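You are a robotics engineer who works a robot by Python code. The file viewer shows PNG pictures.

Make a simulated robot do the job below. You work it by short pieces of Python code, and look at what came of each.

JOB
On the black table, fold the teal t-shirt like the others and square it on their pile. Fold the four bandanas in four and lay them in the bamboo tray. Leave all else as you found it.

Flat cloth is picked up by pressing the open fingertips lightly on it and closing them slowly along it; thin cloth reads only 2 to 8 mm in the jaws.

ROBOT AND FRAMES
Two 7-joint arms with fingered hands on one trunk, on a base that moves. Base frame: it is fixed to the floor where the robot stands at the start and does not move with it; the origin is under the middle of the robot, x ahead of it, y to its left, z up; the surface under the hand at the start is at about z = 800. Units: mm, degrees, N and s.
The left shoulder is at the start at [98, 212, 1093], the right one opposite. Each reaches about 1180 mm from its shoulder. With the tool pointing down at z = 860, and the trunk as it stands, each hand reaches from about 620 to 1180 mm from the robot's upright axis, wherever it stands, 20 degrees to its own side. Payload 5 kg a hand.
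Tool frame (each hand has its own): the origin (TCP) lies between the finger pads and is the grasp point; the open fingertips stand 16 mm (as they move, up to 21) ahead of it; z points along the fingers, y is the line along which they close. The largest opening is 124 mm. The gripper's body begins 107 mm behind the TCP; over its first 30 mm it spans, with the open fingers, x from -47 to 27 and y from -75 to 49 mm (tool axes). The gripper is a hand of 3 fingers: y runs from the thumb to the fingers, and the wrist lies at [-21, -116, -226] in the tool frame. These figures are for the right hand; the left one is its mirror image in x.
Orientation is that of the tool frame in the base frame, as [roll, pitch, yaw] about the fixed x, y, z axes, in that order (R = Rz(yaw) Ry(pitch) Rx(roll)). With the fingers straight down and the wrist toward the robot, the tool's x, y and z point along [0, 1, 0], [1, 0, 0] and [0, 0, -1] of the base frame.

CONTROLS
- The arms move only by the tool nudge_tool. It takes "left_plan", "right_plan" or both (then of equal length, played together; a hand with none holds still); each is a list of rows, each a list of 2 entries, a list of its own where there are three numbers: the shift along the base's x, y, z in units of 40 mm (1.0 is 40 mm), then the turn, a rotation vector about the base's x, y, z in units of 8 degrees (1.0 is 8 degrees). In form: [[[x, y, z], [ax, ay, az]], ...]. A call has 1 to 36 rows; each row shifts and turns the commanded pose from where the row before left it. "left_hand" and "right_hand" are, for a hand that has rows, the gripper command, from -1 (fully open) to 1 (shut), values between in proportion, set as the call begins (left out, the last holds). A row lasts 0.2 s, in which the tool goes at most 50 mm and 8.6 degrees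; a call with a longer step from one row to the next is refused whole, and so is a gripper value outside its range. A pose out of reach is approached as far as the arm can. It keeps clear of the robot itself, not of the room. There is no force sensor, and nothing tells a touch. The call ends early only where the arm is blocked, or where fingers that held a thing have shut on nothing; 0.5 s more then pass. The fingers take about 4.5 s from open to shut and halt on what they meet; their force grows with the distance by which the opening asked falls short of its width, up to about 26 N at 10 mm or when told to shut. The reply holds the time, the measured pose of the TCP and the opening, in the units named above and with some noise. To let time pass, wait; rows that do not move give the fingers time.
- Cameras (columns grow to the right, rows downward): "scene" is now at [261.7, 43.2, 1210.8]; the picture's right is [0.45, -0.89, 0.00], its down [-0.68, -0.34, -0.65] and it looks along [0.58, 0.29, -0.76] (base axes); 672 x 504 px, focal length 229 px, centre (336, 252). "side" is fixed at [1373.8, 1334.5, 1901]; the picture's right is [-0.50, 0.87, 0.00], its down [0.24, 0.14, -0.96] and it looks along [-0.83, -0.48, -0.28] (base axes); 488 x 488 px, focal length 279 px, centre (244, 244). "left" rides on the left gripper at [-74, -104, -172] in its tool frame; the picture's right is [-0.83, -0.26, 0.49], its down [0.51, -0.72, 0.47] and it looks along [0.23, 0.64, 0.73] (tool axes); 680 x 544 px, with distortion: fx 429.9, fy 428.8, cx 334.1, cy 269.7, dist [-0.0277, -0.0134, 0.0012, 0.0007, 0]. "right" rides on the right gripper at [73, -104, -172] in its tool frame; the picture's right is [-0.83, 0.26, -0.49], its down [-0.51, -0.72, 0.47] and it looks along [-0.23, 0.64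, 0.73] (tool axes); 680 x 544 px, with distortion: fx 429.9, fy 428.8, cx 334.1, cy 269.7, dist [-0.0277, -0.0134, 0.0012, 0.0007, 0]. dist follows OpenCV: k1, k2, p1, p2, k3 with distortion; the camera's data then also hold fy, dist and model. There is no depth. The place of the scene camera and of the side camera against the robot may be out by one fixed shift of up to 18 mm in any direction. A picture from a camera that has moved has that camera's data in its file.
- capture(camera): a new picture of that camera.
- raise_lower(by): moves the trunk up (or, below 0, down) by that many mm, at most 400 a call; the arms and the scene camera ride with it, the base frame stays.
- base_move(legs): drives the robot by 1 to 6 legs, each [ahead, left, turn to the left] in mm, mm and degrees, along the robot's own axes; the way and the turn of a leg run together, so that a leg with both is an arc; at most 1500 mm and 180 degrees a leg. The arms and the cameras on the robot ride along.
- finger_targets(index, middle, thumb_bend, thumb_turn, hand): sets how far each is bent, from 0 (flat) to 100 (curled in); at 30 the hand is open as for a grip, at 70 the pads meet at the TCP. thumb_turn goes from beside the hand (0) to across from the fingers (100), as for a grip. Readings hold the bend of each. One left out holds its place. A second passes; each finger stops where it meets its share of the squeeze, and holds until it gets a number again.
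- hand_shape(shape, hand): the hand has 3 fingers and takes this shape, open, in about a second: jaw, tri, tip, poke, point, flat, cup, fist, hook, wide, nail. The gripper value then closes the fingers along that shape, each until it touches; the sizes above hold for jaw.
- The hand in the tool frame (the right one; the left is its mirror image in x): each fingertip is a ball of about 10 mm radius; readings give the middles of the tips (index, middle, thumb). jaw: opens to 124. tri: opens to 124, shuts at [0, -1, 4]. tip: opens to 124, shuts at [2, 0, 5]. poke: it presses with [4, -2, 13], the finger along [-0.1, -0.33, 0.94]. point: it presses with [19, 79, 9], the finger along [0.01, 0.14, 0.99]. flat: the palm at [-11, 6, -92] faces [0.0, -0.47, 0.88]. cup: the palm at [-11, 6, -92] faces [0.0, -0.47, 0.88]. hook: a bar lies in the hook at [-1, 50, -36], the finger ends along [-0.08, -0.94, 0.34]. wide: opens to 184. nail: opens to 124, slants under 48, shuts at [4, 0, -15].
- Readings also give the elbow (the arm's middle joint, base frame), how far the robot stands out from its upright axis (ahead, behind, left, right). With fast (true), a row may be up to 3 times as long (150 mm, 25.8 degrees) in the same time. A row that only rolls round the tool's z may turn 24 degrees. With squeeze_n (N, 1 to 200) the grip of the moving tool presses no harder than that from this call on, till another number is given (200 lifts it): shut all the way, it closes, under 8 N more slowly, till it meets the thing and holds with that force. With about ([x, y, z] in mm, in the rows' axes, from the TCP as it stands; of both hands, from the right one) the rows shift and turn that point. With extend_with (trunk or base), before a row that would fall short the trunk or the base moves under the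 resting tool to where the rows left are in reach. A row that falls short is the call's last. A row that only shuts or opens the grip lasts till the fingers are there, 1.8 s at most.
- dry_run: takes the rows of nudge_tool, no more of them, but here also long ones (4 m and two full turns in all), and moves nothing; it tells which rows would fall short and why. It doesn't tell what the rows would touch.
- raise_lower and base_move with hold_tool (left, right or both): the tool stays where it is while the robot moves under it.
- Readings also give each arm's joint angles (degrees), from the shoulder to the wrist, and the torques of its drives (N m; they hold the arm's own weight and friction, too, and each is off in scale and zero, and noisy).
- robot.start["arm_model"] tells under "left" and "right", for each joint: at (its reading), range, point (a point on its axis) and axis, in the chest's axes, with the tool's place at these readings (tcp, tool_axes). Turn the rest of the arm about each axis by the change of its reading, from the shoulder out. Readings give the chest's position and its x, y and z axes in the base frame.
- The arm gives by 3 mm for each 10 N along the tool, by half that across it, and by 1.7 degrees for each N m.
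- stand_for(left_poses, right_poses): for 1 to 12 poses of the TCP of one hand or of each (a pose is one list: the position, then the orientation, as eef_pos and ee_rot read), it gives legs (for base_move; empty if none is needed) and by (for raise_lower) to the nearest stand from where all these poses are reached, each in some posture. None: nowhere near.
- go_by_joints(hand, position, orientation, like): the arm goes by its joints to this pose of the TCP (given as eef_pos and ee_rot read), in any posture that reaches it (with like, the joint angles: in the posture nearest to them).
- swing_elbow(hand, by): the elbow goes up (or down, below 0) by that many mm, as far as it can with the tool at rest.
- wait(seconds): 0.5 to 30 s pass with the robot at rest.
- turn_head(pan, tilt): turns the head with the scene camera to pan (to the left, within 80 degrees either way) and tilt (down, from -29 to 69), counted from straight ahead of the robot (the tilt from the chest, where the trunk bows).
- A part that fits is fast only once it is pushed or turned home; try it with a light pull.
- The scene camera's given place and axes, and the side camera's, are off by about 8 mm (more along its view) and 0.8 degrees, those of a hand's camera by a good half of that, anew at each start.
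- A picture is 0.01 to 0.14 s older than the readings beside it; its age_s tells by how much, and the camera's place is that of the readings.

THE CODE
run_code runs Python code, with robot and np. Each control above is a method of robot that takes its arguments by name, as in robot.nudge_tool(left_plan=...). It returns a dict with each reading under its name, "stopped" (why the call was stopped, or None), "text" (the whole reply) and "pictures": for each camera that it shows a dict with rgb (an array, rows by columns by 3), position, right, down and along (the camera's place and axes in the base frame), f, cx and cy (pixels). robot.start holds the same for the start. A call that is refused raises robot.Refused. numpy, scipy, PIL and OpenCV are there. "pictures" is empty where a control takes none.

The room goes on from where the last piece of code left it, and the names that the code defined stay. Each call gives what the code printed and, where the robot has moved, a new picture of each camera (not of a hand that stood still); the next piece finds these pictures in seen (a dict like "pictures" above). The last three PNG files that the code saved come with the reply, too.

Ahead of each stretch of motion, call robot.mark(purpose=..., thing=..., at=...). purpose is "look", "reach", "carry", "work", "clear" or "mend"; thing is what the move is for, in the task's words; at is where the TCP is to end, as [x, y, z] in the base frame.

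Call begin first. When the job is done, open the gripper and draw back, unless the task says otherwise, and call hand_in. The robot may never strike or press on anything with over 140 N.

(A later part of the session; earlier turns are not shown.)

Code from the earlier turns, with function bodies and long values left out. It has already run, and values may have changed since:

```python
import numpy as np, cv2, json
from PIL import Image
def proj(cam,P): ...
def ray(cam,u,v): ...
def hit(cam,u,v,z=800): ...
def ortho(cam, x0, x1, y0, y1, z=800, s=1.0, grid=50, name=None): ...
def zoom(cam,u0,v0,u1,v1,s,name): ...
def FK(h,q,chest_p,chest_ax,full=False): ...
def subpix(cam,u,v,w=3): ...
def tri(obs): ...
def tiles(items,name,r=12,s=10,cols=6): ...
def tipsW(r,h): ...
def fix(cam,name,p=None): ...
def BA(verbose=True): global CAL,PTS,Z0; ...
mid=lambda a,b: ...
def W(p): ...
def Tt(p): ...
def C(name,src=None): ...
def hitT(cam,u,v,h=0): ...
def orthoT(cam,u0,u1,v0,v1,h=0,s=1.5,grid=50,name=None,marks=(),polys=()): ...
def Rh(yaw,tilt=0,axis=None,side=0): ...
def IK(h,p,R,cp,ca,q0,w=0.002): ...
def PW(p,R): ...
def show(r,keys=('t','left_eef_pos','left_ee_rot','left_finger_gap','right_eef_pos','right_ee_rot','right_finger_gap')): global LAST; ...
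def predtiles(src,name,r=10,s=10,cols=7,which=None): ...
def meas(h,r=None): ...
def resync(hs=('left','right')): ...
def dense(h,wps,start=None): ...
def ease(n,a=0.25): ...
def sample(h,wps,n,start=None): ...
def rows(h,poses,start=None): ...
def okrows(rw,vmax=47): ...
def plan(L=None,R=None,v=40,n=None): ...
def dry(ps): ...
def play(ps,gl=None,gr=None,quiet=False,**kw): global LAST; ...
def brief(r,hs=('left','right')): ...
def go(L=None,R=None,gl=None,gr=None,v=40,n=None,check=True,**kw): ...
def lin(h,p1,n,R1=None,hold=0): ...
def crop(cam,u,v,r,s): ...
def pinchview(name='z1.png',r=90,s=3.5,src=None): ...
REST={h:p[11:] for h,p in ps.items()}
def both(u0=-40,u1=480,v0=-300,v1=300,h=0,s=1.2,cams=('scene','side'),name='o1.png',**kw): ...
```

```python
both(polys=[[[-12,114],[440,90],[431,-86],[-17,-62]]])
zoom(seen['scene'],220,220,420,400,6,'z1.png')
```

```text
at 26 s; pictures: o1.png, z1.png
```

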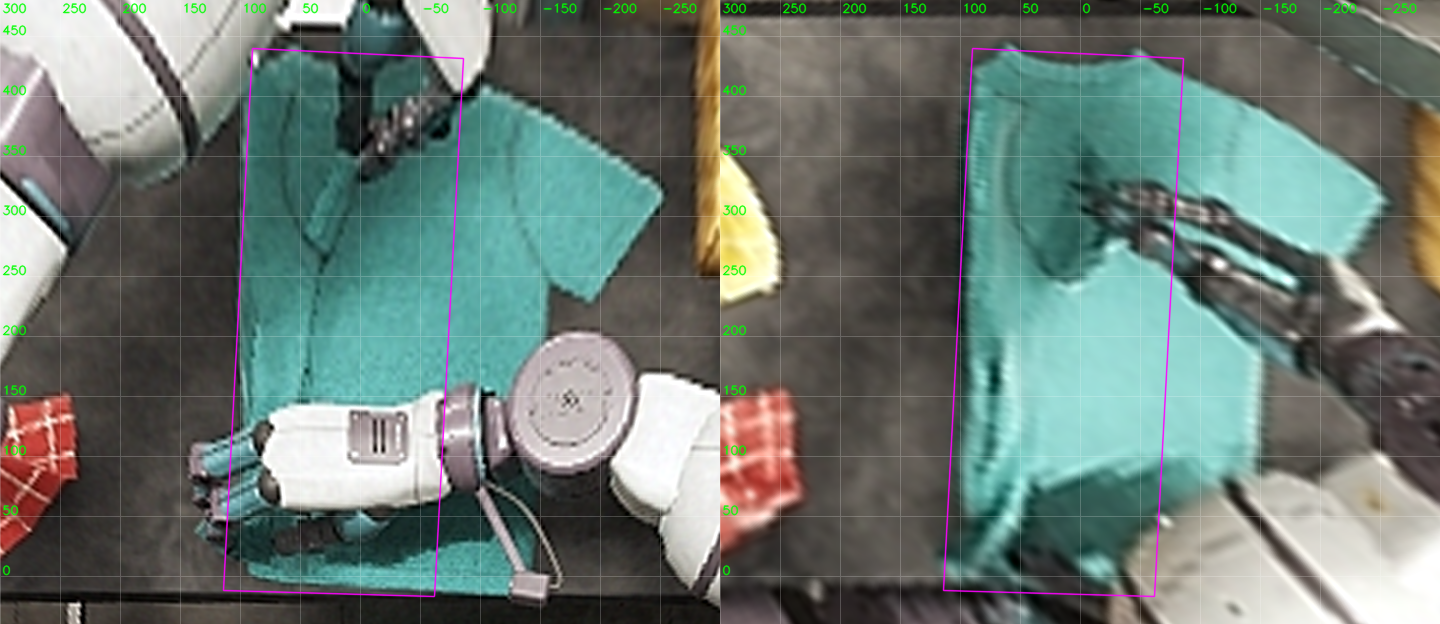

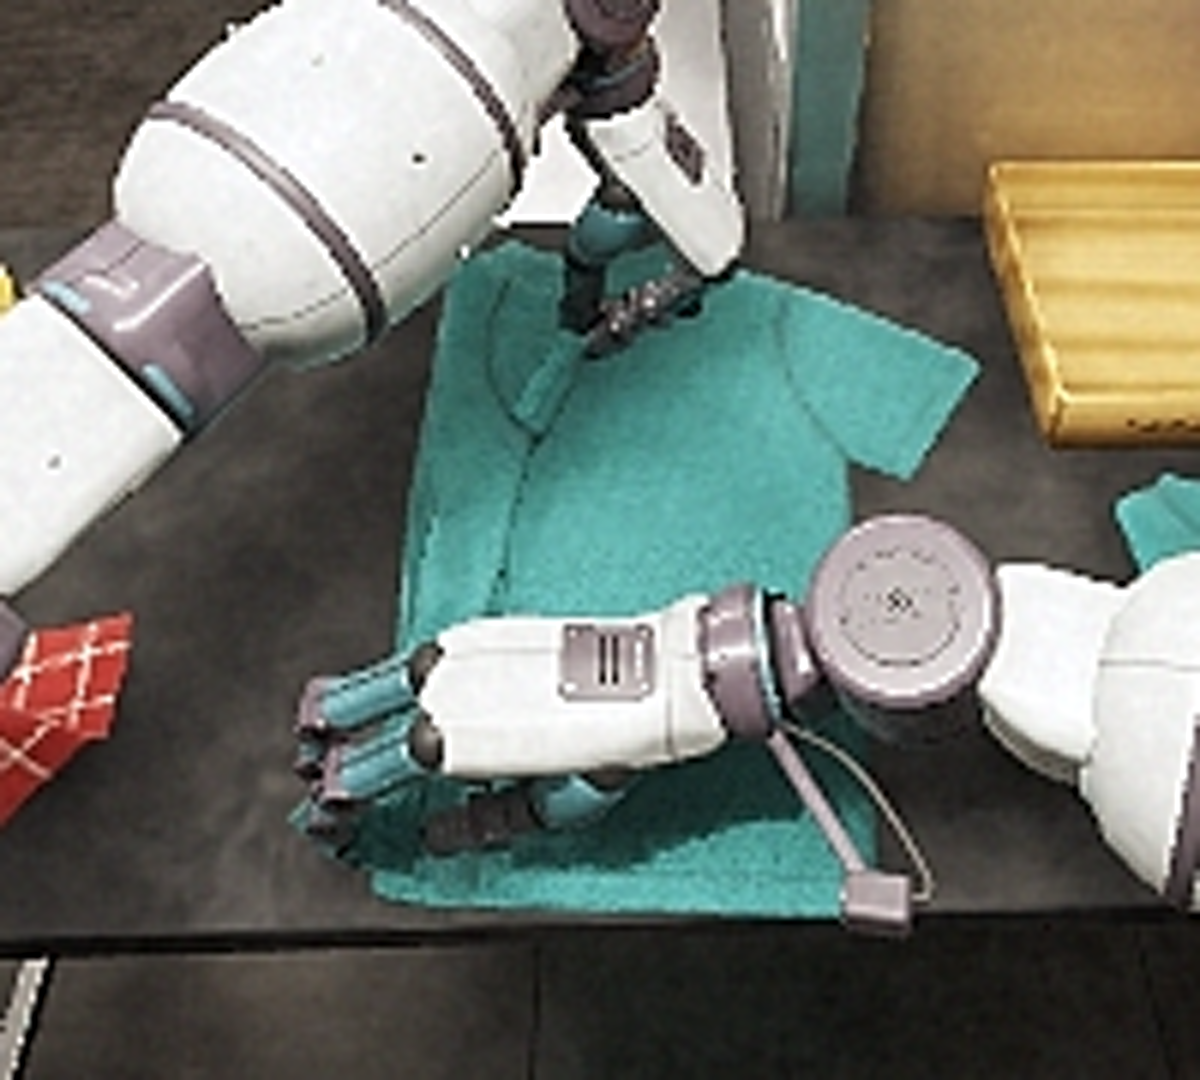

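```python
robot.mark(purpose='clear',thing='teal t-shirt',at=list(W([300,-40,110])))
ps=plan([([316,-25,34],Rh(-95,-23)),([312,-48,60],Rh(-93,-15)),([300,-40,120],Rh(-90,0))],[([17,88,50],Rh(90,32)),([5,100,80],Rh(90,5))],n=11)
r=play(ps,0.5,0.55)
```

```text
t28.7 left T [299.5 -39.9 119.6] dev [-0.5  0.1 -0.4] [ 0.1 -0.2 -0. ] gap 31.1 bend [60.0, 60.0, 60.0, 100.0] tips [[291.3, -65.7, 115.0], [314.5, -64.9, 114.8], [299.1, -12.7, 115.8]] q [67, 13, -36, 76, 67, -89, -53] elb [-51. 280. 219.]
t28.7 right T [ 4.6 99.9 81. ] dev [-0.4 -0.1  1. ] [-0.  -0.2 -0.1] gap 27.3 bend [61.0, 61.0, 62.0, 100.0] tips [[-4.7, 123.7, 78.1], [19.9, 123.8, 77.6], [4.7, 76.2, 74.7]] q [95, 33, -103, 119, 69, -36, -1] elb [ -14. -464.  402.]
at 29 s; pictures: scene, right, left, side
```

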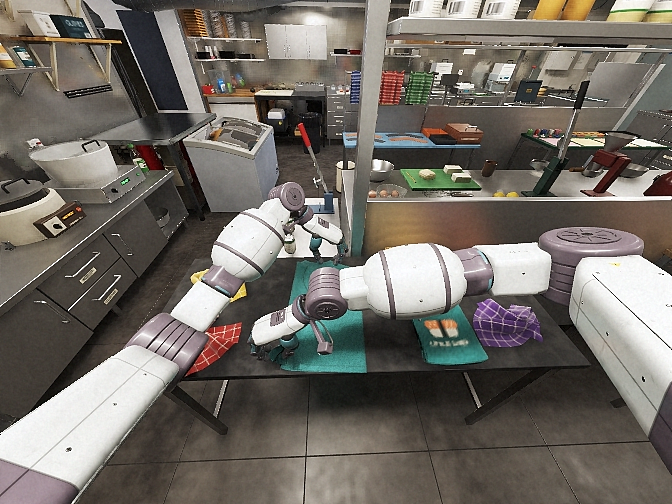

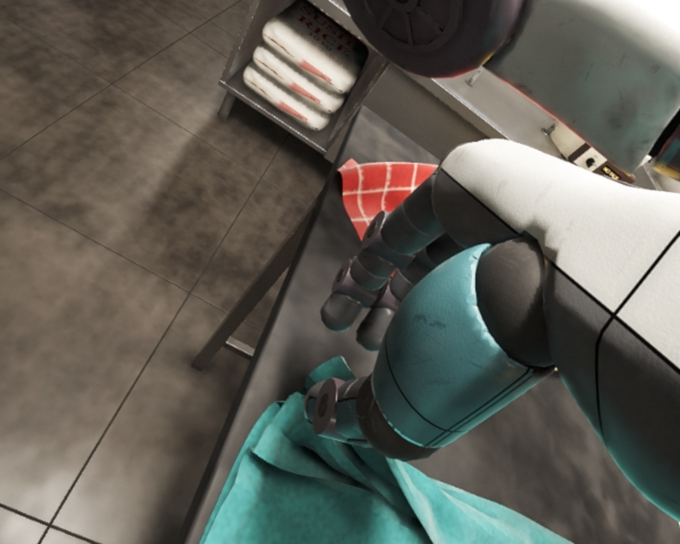

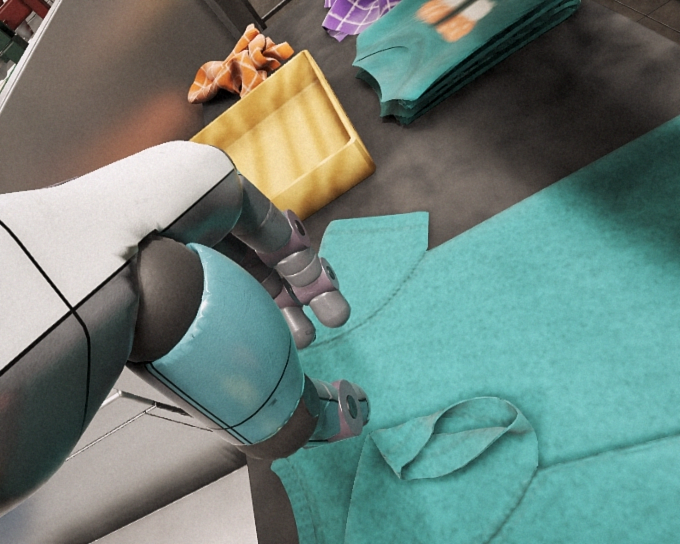

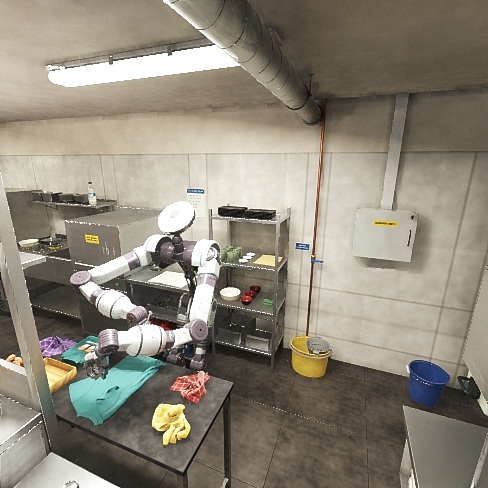

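```python
both(polys=[[[-12,114],[440,90],[431,-86],[-17,-62]]])
both(-40,200,-20,220,h=5,s=2.8,cams=('scene','right'),name='o2.png',grid=20)
```

```text
at 29 s; pictures: o1.png, o2.png
```

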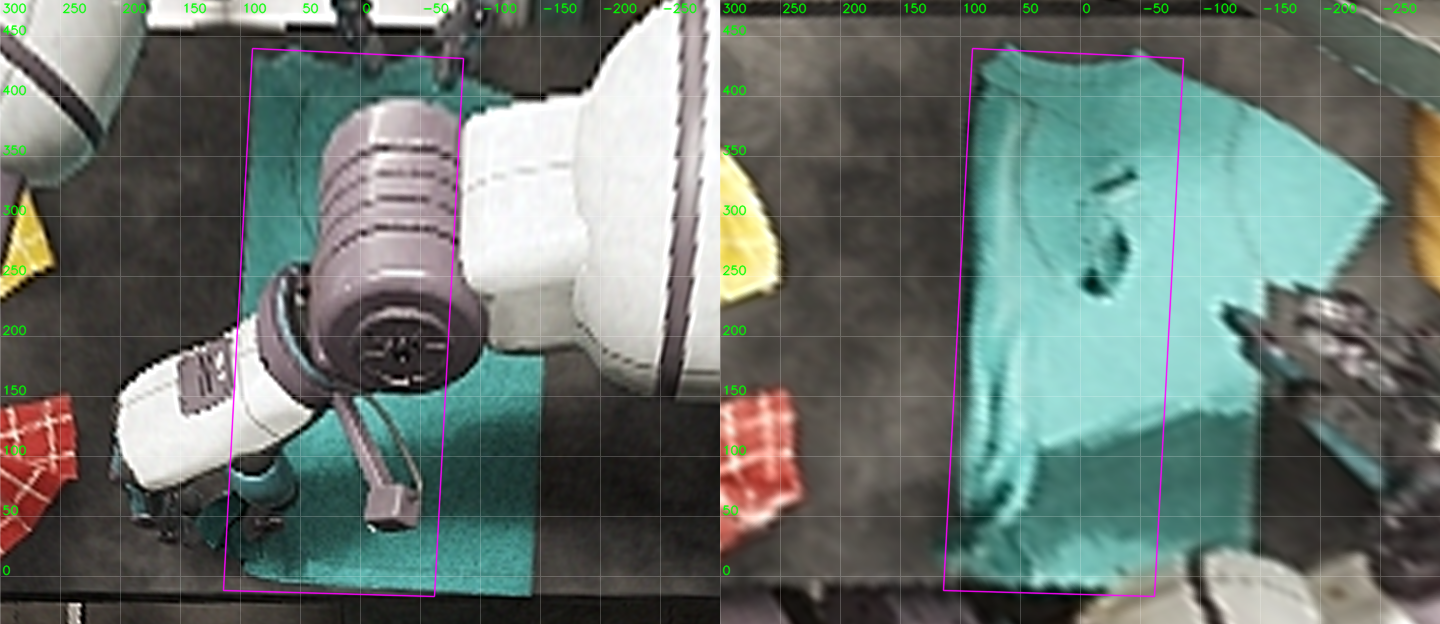

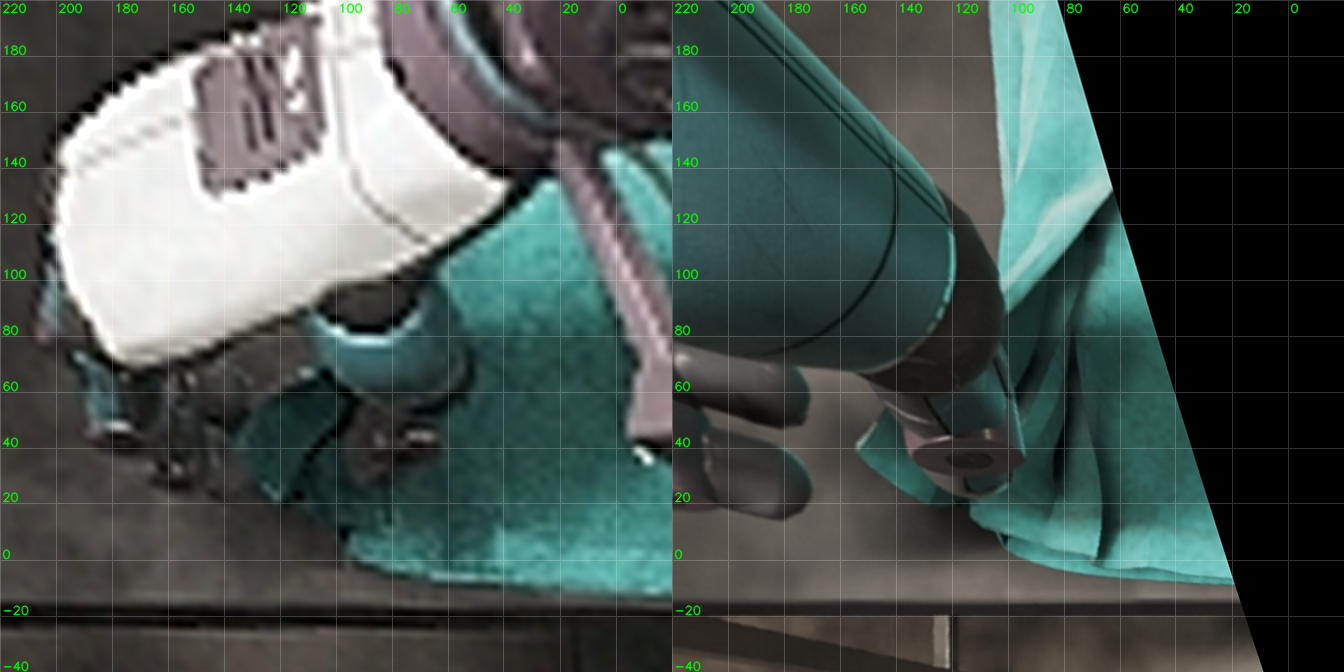

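```python
Image.fromarray(np.hstack([crop(seen['right'],330,430,110,3.2),crop(seen['scene'],283,355,32,11)])).save('z1.png')
uv=proj(C('scene'),W([42,137,5]));print(uv)
X,e=tri([(C('right'),342,356),(C('scene'),*uv)]);print(Tt(X),e)
uv=proj(C('scene'),W([20,120,5]));print(uv)
X,e=tri([(C('right'),307,380),(C('scene'),*uv)]);print(Tt(X),e)
print(Tt(C('right')['position']))
```

```text
[267.68298748 353.52884461]
[ 23.05658438 126.69688131  43.77193964] [np.float64(0.7), np.float64(0.7)]
[272.33829211 361.07792821]
[ 15.48205092 117.42427678  16.20105597] [np.float64(0.3), np.float64(0.3)]
[-70.38794137 -16.24159077 241.92970852]
at 29 s; pictures: z1.png
```

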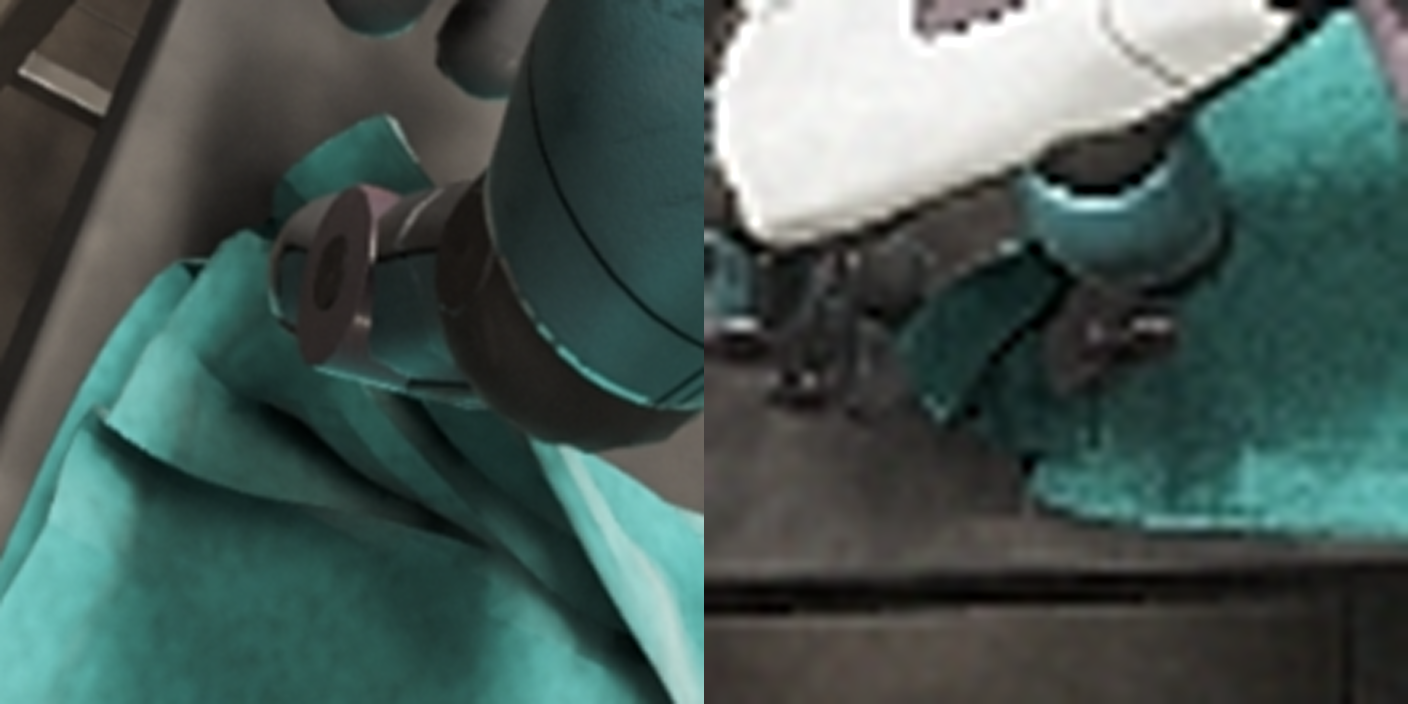

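```python
robot.mark(purpose='mend',thing='teal t-shirt, left hem corner',at=list(W([29,124,37])))
r=go(R=[([26,122,62],Rh(90,0)),([29,124,37],Rh(90,0))],n=6,check=False)
A1=robot.capture('right')['pictures']['right']
r=play({'right':lin('right',[29,124,37],6)},None,1)
Image.fromarray(np.hstack([crop(A1,330,380,110,3.2),crop(robot.capture('right')['pictures']['right'],330,380,110,3.2)])).save('z1.png')
```

```text
t30.3 right T [ 29.3 123.7  37.2] dev [ 0.3 -0.3  0.2] [-0.1 -0.2 -0. ] gap 27.3 bend [61.0, 61.0, 62.0, 100.0] tips [[20.0, 147.1, 32.2], [44.7, 147.2, 31.7], [29.5, 99.5, 33.0]] q [95, 27, -105, 111, 70, -38, -2] elb [   8. -414.  391.]
Traceback (most recent call last):
  File "code26", line 4, in <module>
    A1=robot.capture('right')['pictures']['right']
       ~~~~~~~~~~~~~^^^^^^^^^
TypeError: Robot.__getattr__.<locals>.call() takes 0 positional arguments but 1 was given
at 30 s; pictures: scene, right, side
```

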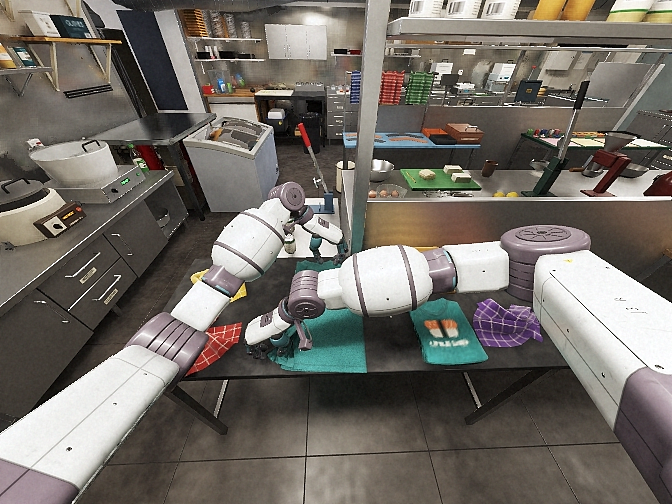

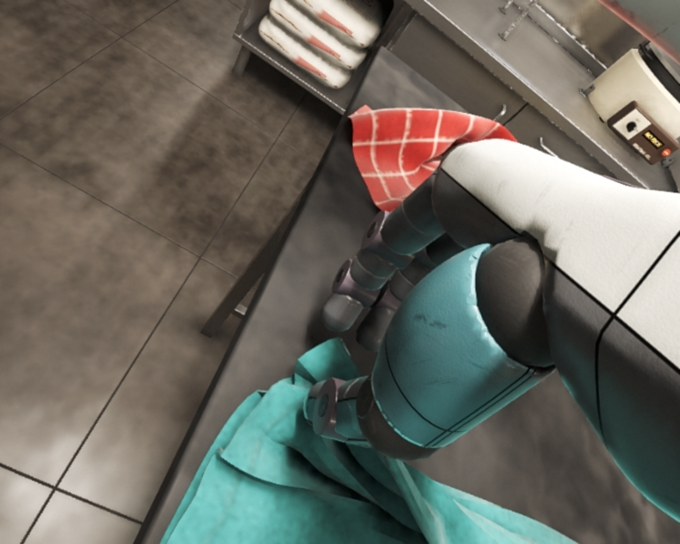

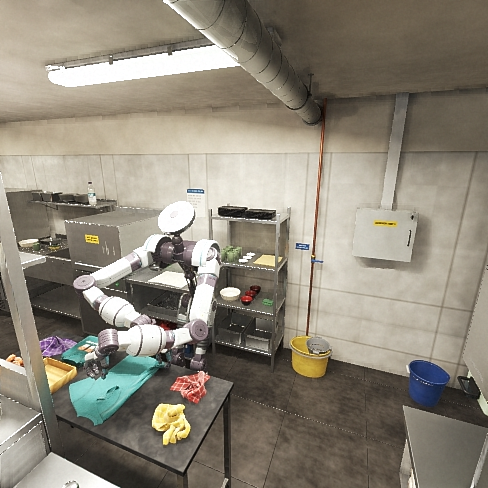

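```python
HIST=[]
def snap(*names):
    out={}
    for n in names or('scene','left','right','side'):
        out[n]=robot.capture(camera=n)['pictures'][n]
    HIST.append(out);return out
print(proj(C('right'),W([23,127,44])))
for h in(20,30,40): print(h,hitT(C('right'),341,338,h).round(1))
o=np.array([-70.39,-16.24,241.93]);d=np.array([23.06,126.7,43.77])-o
for h in(20,30,40): print(h,(o+d*(h-o[2])/d[2]).round(1))
```

```text
[340.00259443 338.57352356]
20 [ 33.6 143.   20. ]
30 [ 29.3 136.6  30. ]
40 [ 25.1 130.1  40. ]
20 [ 34.3 143.8  20. ]
30 [ 29.6 136.6  30. ]
40 [ 24.8 129.4  40. ]
at 30 s; pictures: none, as the robot has not moved
```

```python
r=play({'right':lin('right',[30,123,31],2,hold=0)+[(np.array([30,123-i,31.]),Rh(90)) for i in range(1,6)]},None,1)
a=snap('right','scene')
Image.fromarray(np.hstack([crop(a['right'],330,380,110,3.2),crop(a['scene'],283,355,32,11)])).save('z1.png')
```

```text
t32.1 right T [ 29.8 118.1  31.1] dev [-0.2  0.1  0.1] [-0.1 -0.3 -0. ] gap 0.0 bend [68.0, 71.0, 70.0, 100.0] tips [[22.5, 125.0, 25.0], [45.7, 124.8, 26.2], [30.8, 109.3, 25.3]] q [94, 27, -106, 111, 70, -38, -2] elb [   6. -418.  388.]
at 32 s; pictures: scene, right, side, z1.png
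```

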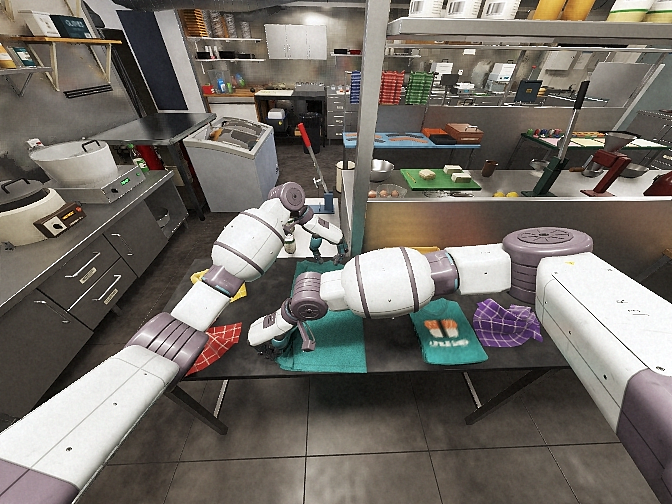

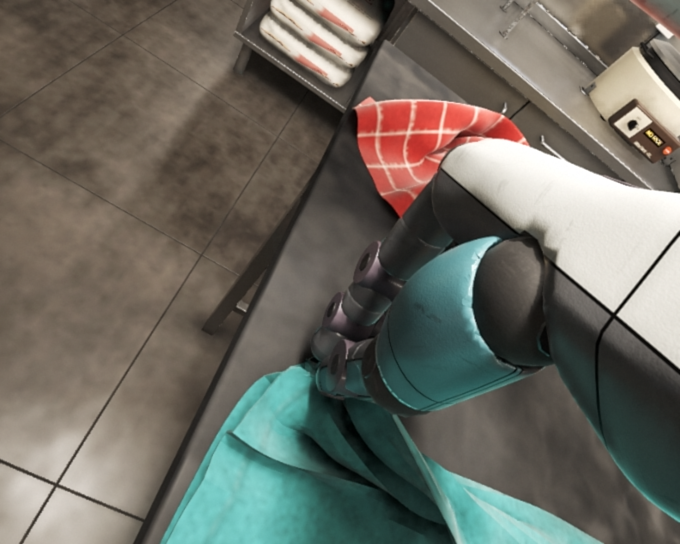

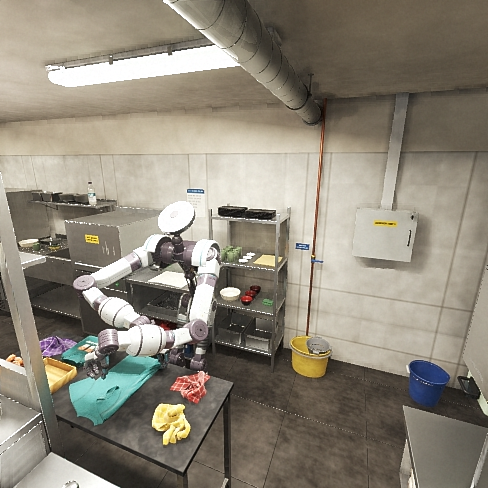

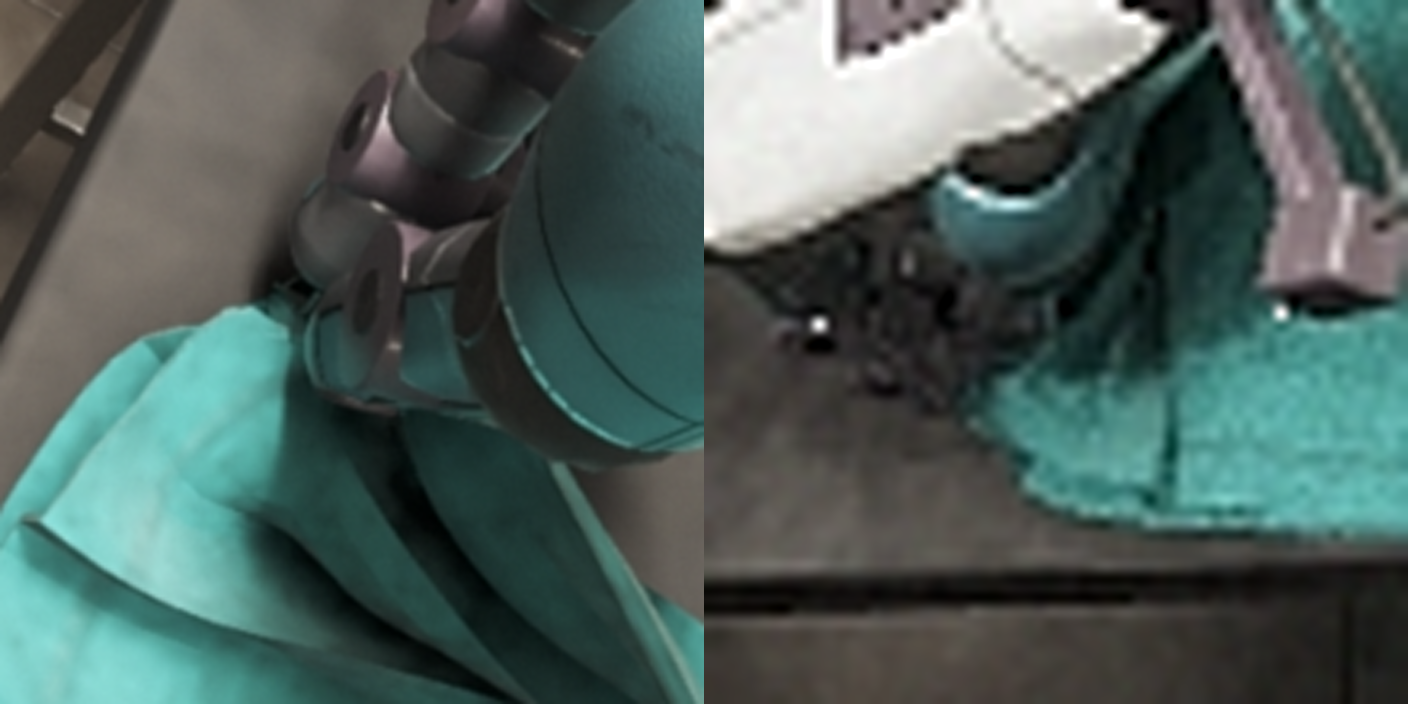

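```python
r=go(R=[([22,138,50],Rh(90,0)),([14,135,76],Rh(90,5))],n=6,check=False)
a=snap('right','scene')
Image.fromarray(np.hstack([crop(a['right'],330,420,120,2.93333),crop(a['scene'],283,345,32,11)])).save('z1.png')
```

```text
t34.0 right T [ 14.1 134.8  76.4] dev [ 0.1 -0.2  0.4] [-0.  -0.1 -0. ] gap 0.0 bend [70.0, 71.0, 70.0, 100.0] tips [[6.2, 139.4, 71.9], [30.0, 142.0, 72.0], [15.8, 127.3, 70.7]] q [95, 29, -103, 115, 69, -36, 0] elb [   3. -430.  396.]
at 34 s; pictures: scene, right, side, z1.png
```

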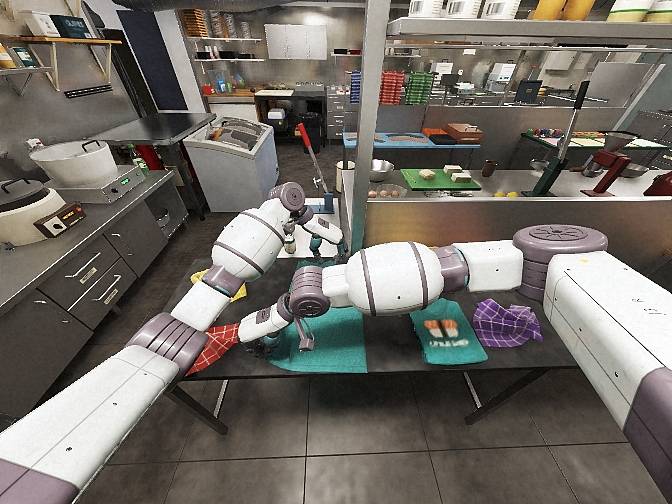

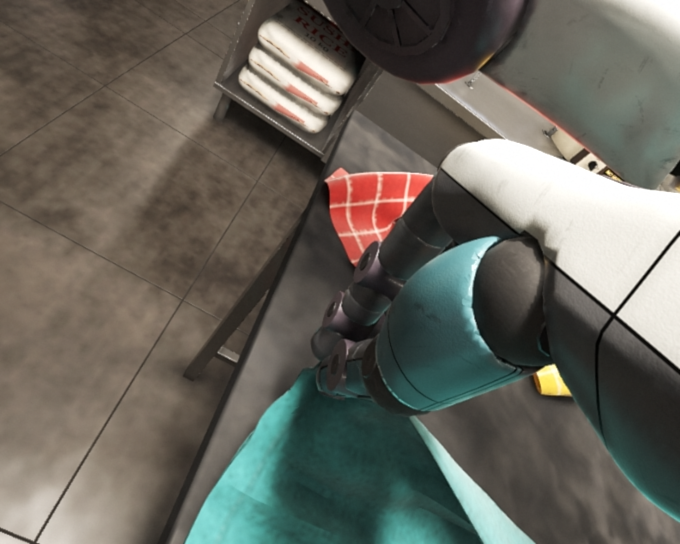

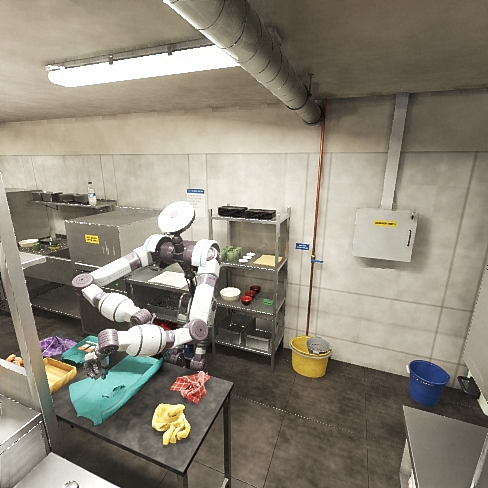

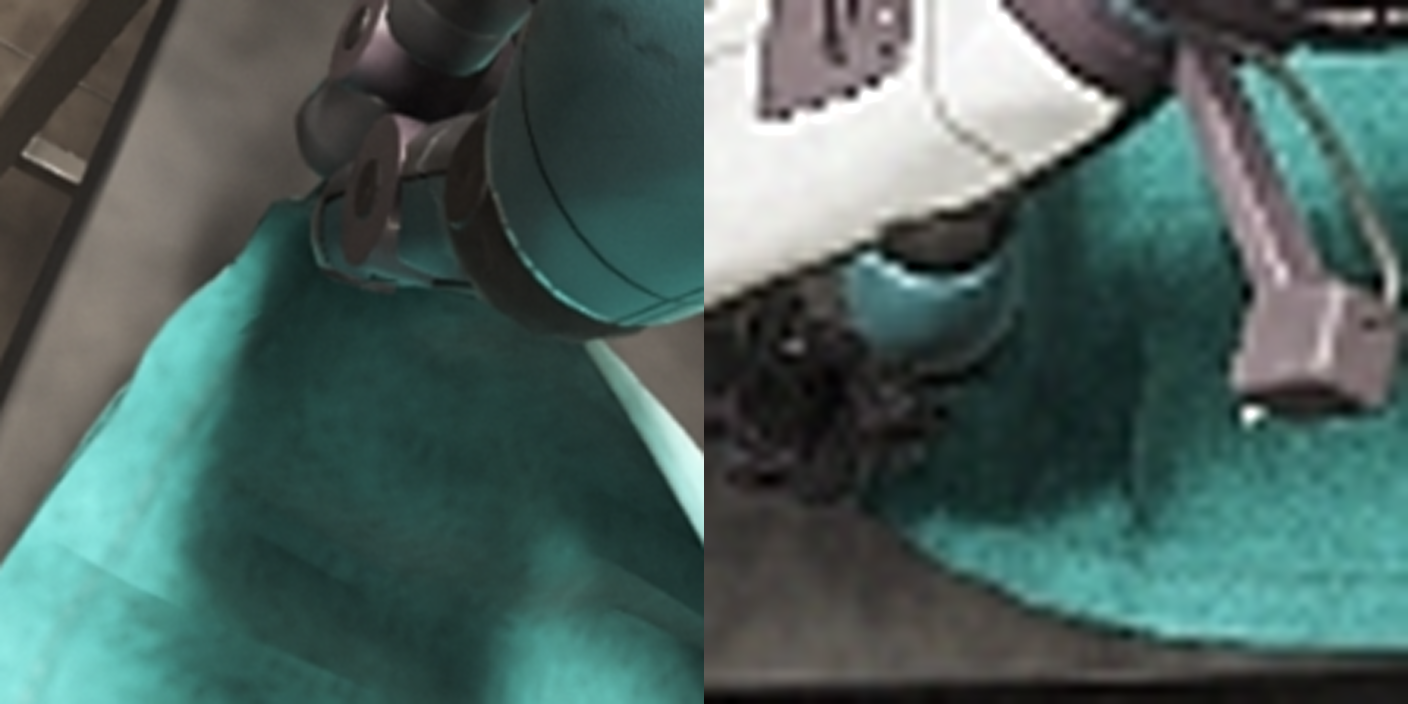

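```python
robot.mark(purpose='work',thing='teal t-shirt, fold the left side in',at=list(W([9,55,28])))
r=go(R=[([12,122,64],Rh(90,10)),([10,92,52],Rh(90,20)),([9,57,28],Rh(90,30))],n=9,check=False)
a=snap('right','scene','side')
Image.fromarray(np.hstack([crop(a['right'],330,420,120,2.93333),crop(a['scene'],293,345,32,11)])).save('z1.png')
Image.fromarray(np.hstack([orthoT(C(c,a),-40,480,-300,300,s=1.2,polys=[[[-12,114],[440,90],[431,-86],[-17,-62]]]) for c in('scene','side')])).save('o1.png')
```

```text
t36.3 right T [10.1 56.6 28.4] dev [ 1.1 -0.4  0.4] [-0.  -0.2 -0.1] gap 0.0 bend [70.0, 71.0, 70.0, 100.0] tips [[2.2, 62.7, 26.2], [26.0, 65.0, 27.5], [12.3, 51.9, 19.7]] q [72, 46, -90, 112, 115, -20, -67] elb [-133. -548.  294.]
at 37 s; pictures: scene, right, side, z1.png, o1.png
```

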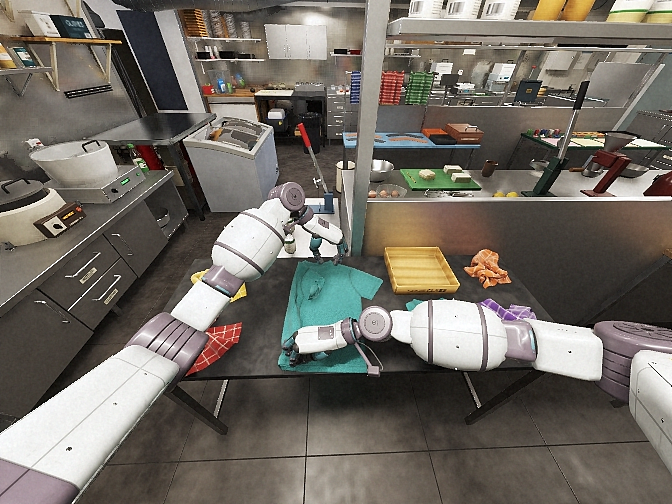

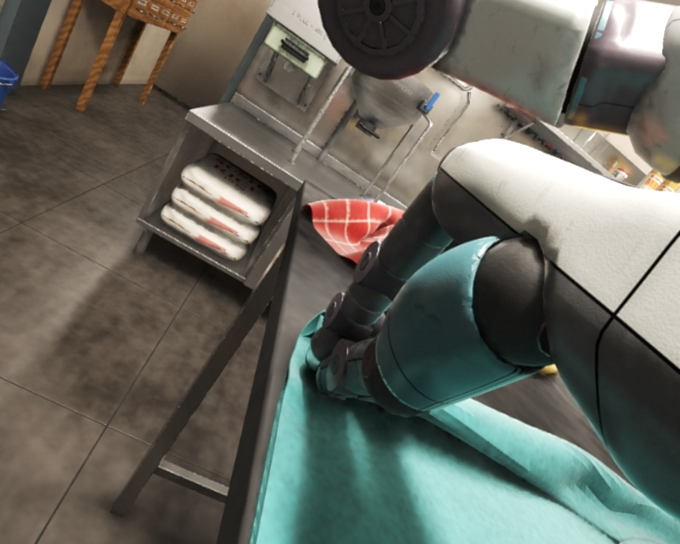

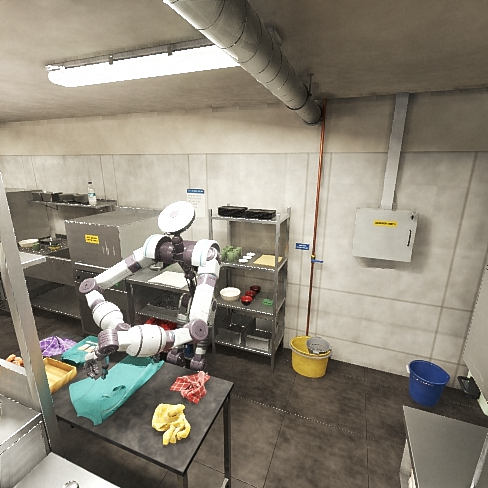

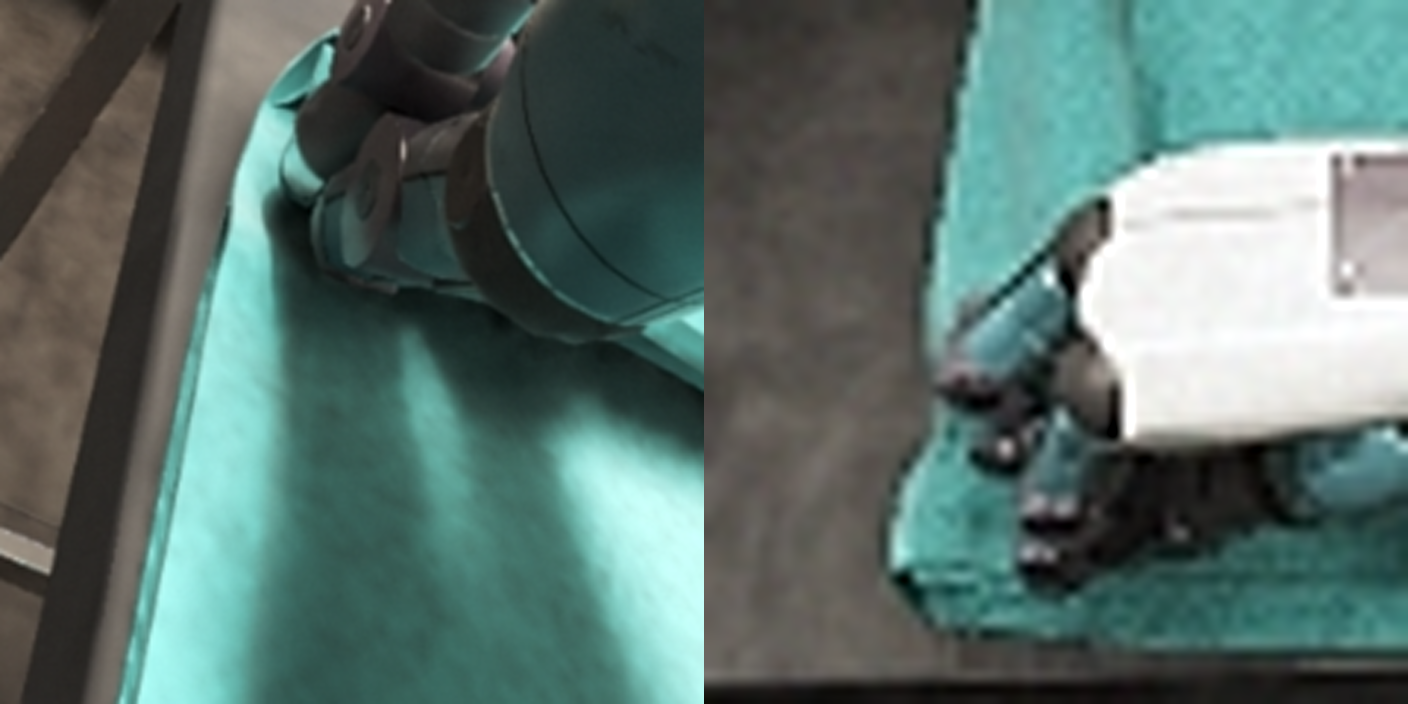

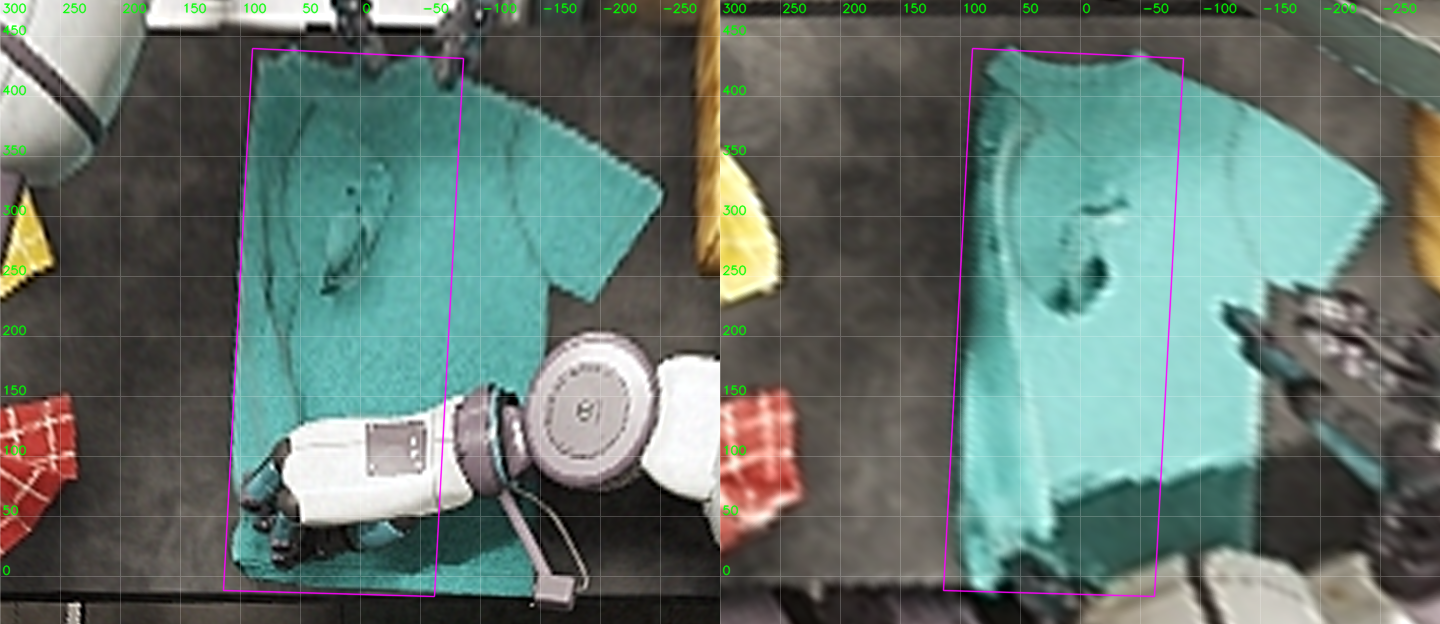

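```python
r=go(R=[([11,74,31],Rh(90,26))],n=3,check=False,quiet=True)
robot.mark(purpose='clear',thing='teal t-shirt',at=list(W([0,20,90])))
r=play({'right':lin('right',[11,72,34],3)+sample('right',[([9,55,48],Rh(90,22)),([0,10,95],Rh(90,10))],7,start=(np.array([11,72,34.]),Rh(90,26)))},None,0.6)
a=snap('right','scene','side','left')
Image.fromarray(np.hstack([orthoT(C(c,a),-40,480,-300,300,s=1.2,polys=[[[-12,114],[440,90],[431,-86],[-17,-62]]]) for c in('scene','side')])).save('o1.png')
Image.fromarray(np.hstack([orthoT(C(c,a),-40,480,-200,200,h=5,s=1.7) for c in('left','right')])).save('o2.png')
```

```text
t40.1 right T [-0.1  9.1 95. ] dev [-0.1 -0.9  0. ] [-0.  -0.1 -0.2] gap 24.6 bend [62.0, 62.0, 62.0, 100.0] tips [[-8.3, 31.8, 93.7], [16.7, 31.8, 93.4], [-0.2, -13.3, 87.5]] q [103, 46, -113, 124, 82, -24, -16] elb [ -63. -548.  458.]
at 40 s; pictures: scene, right, side, o1.png, o2.png
```

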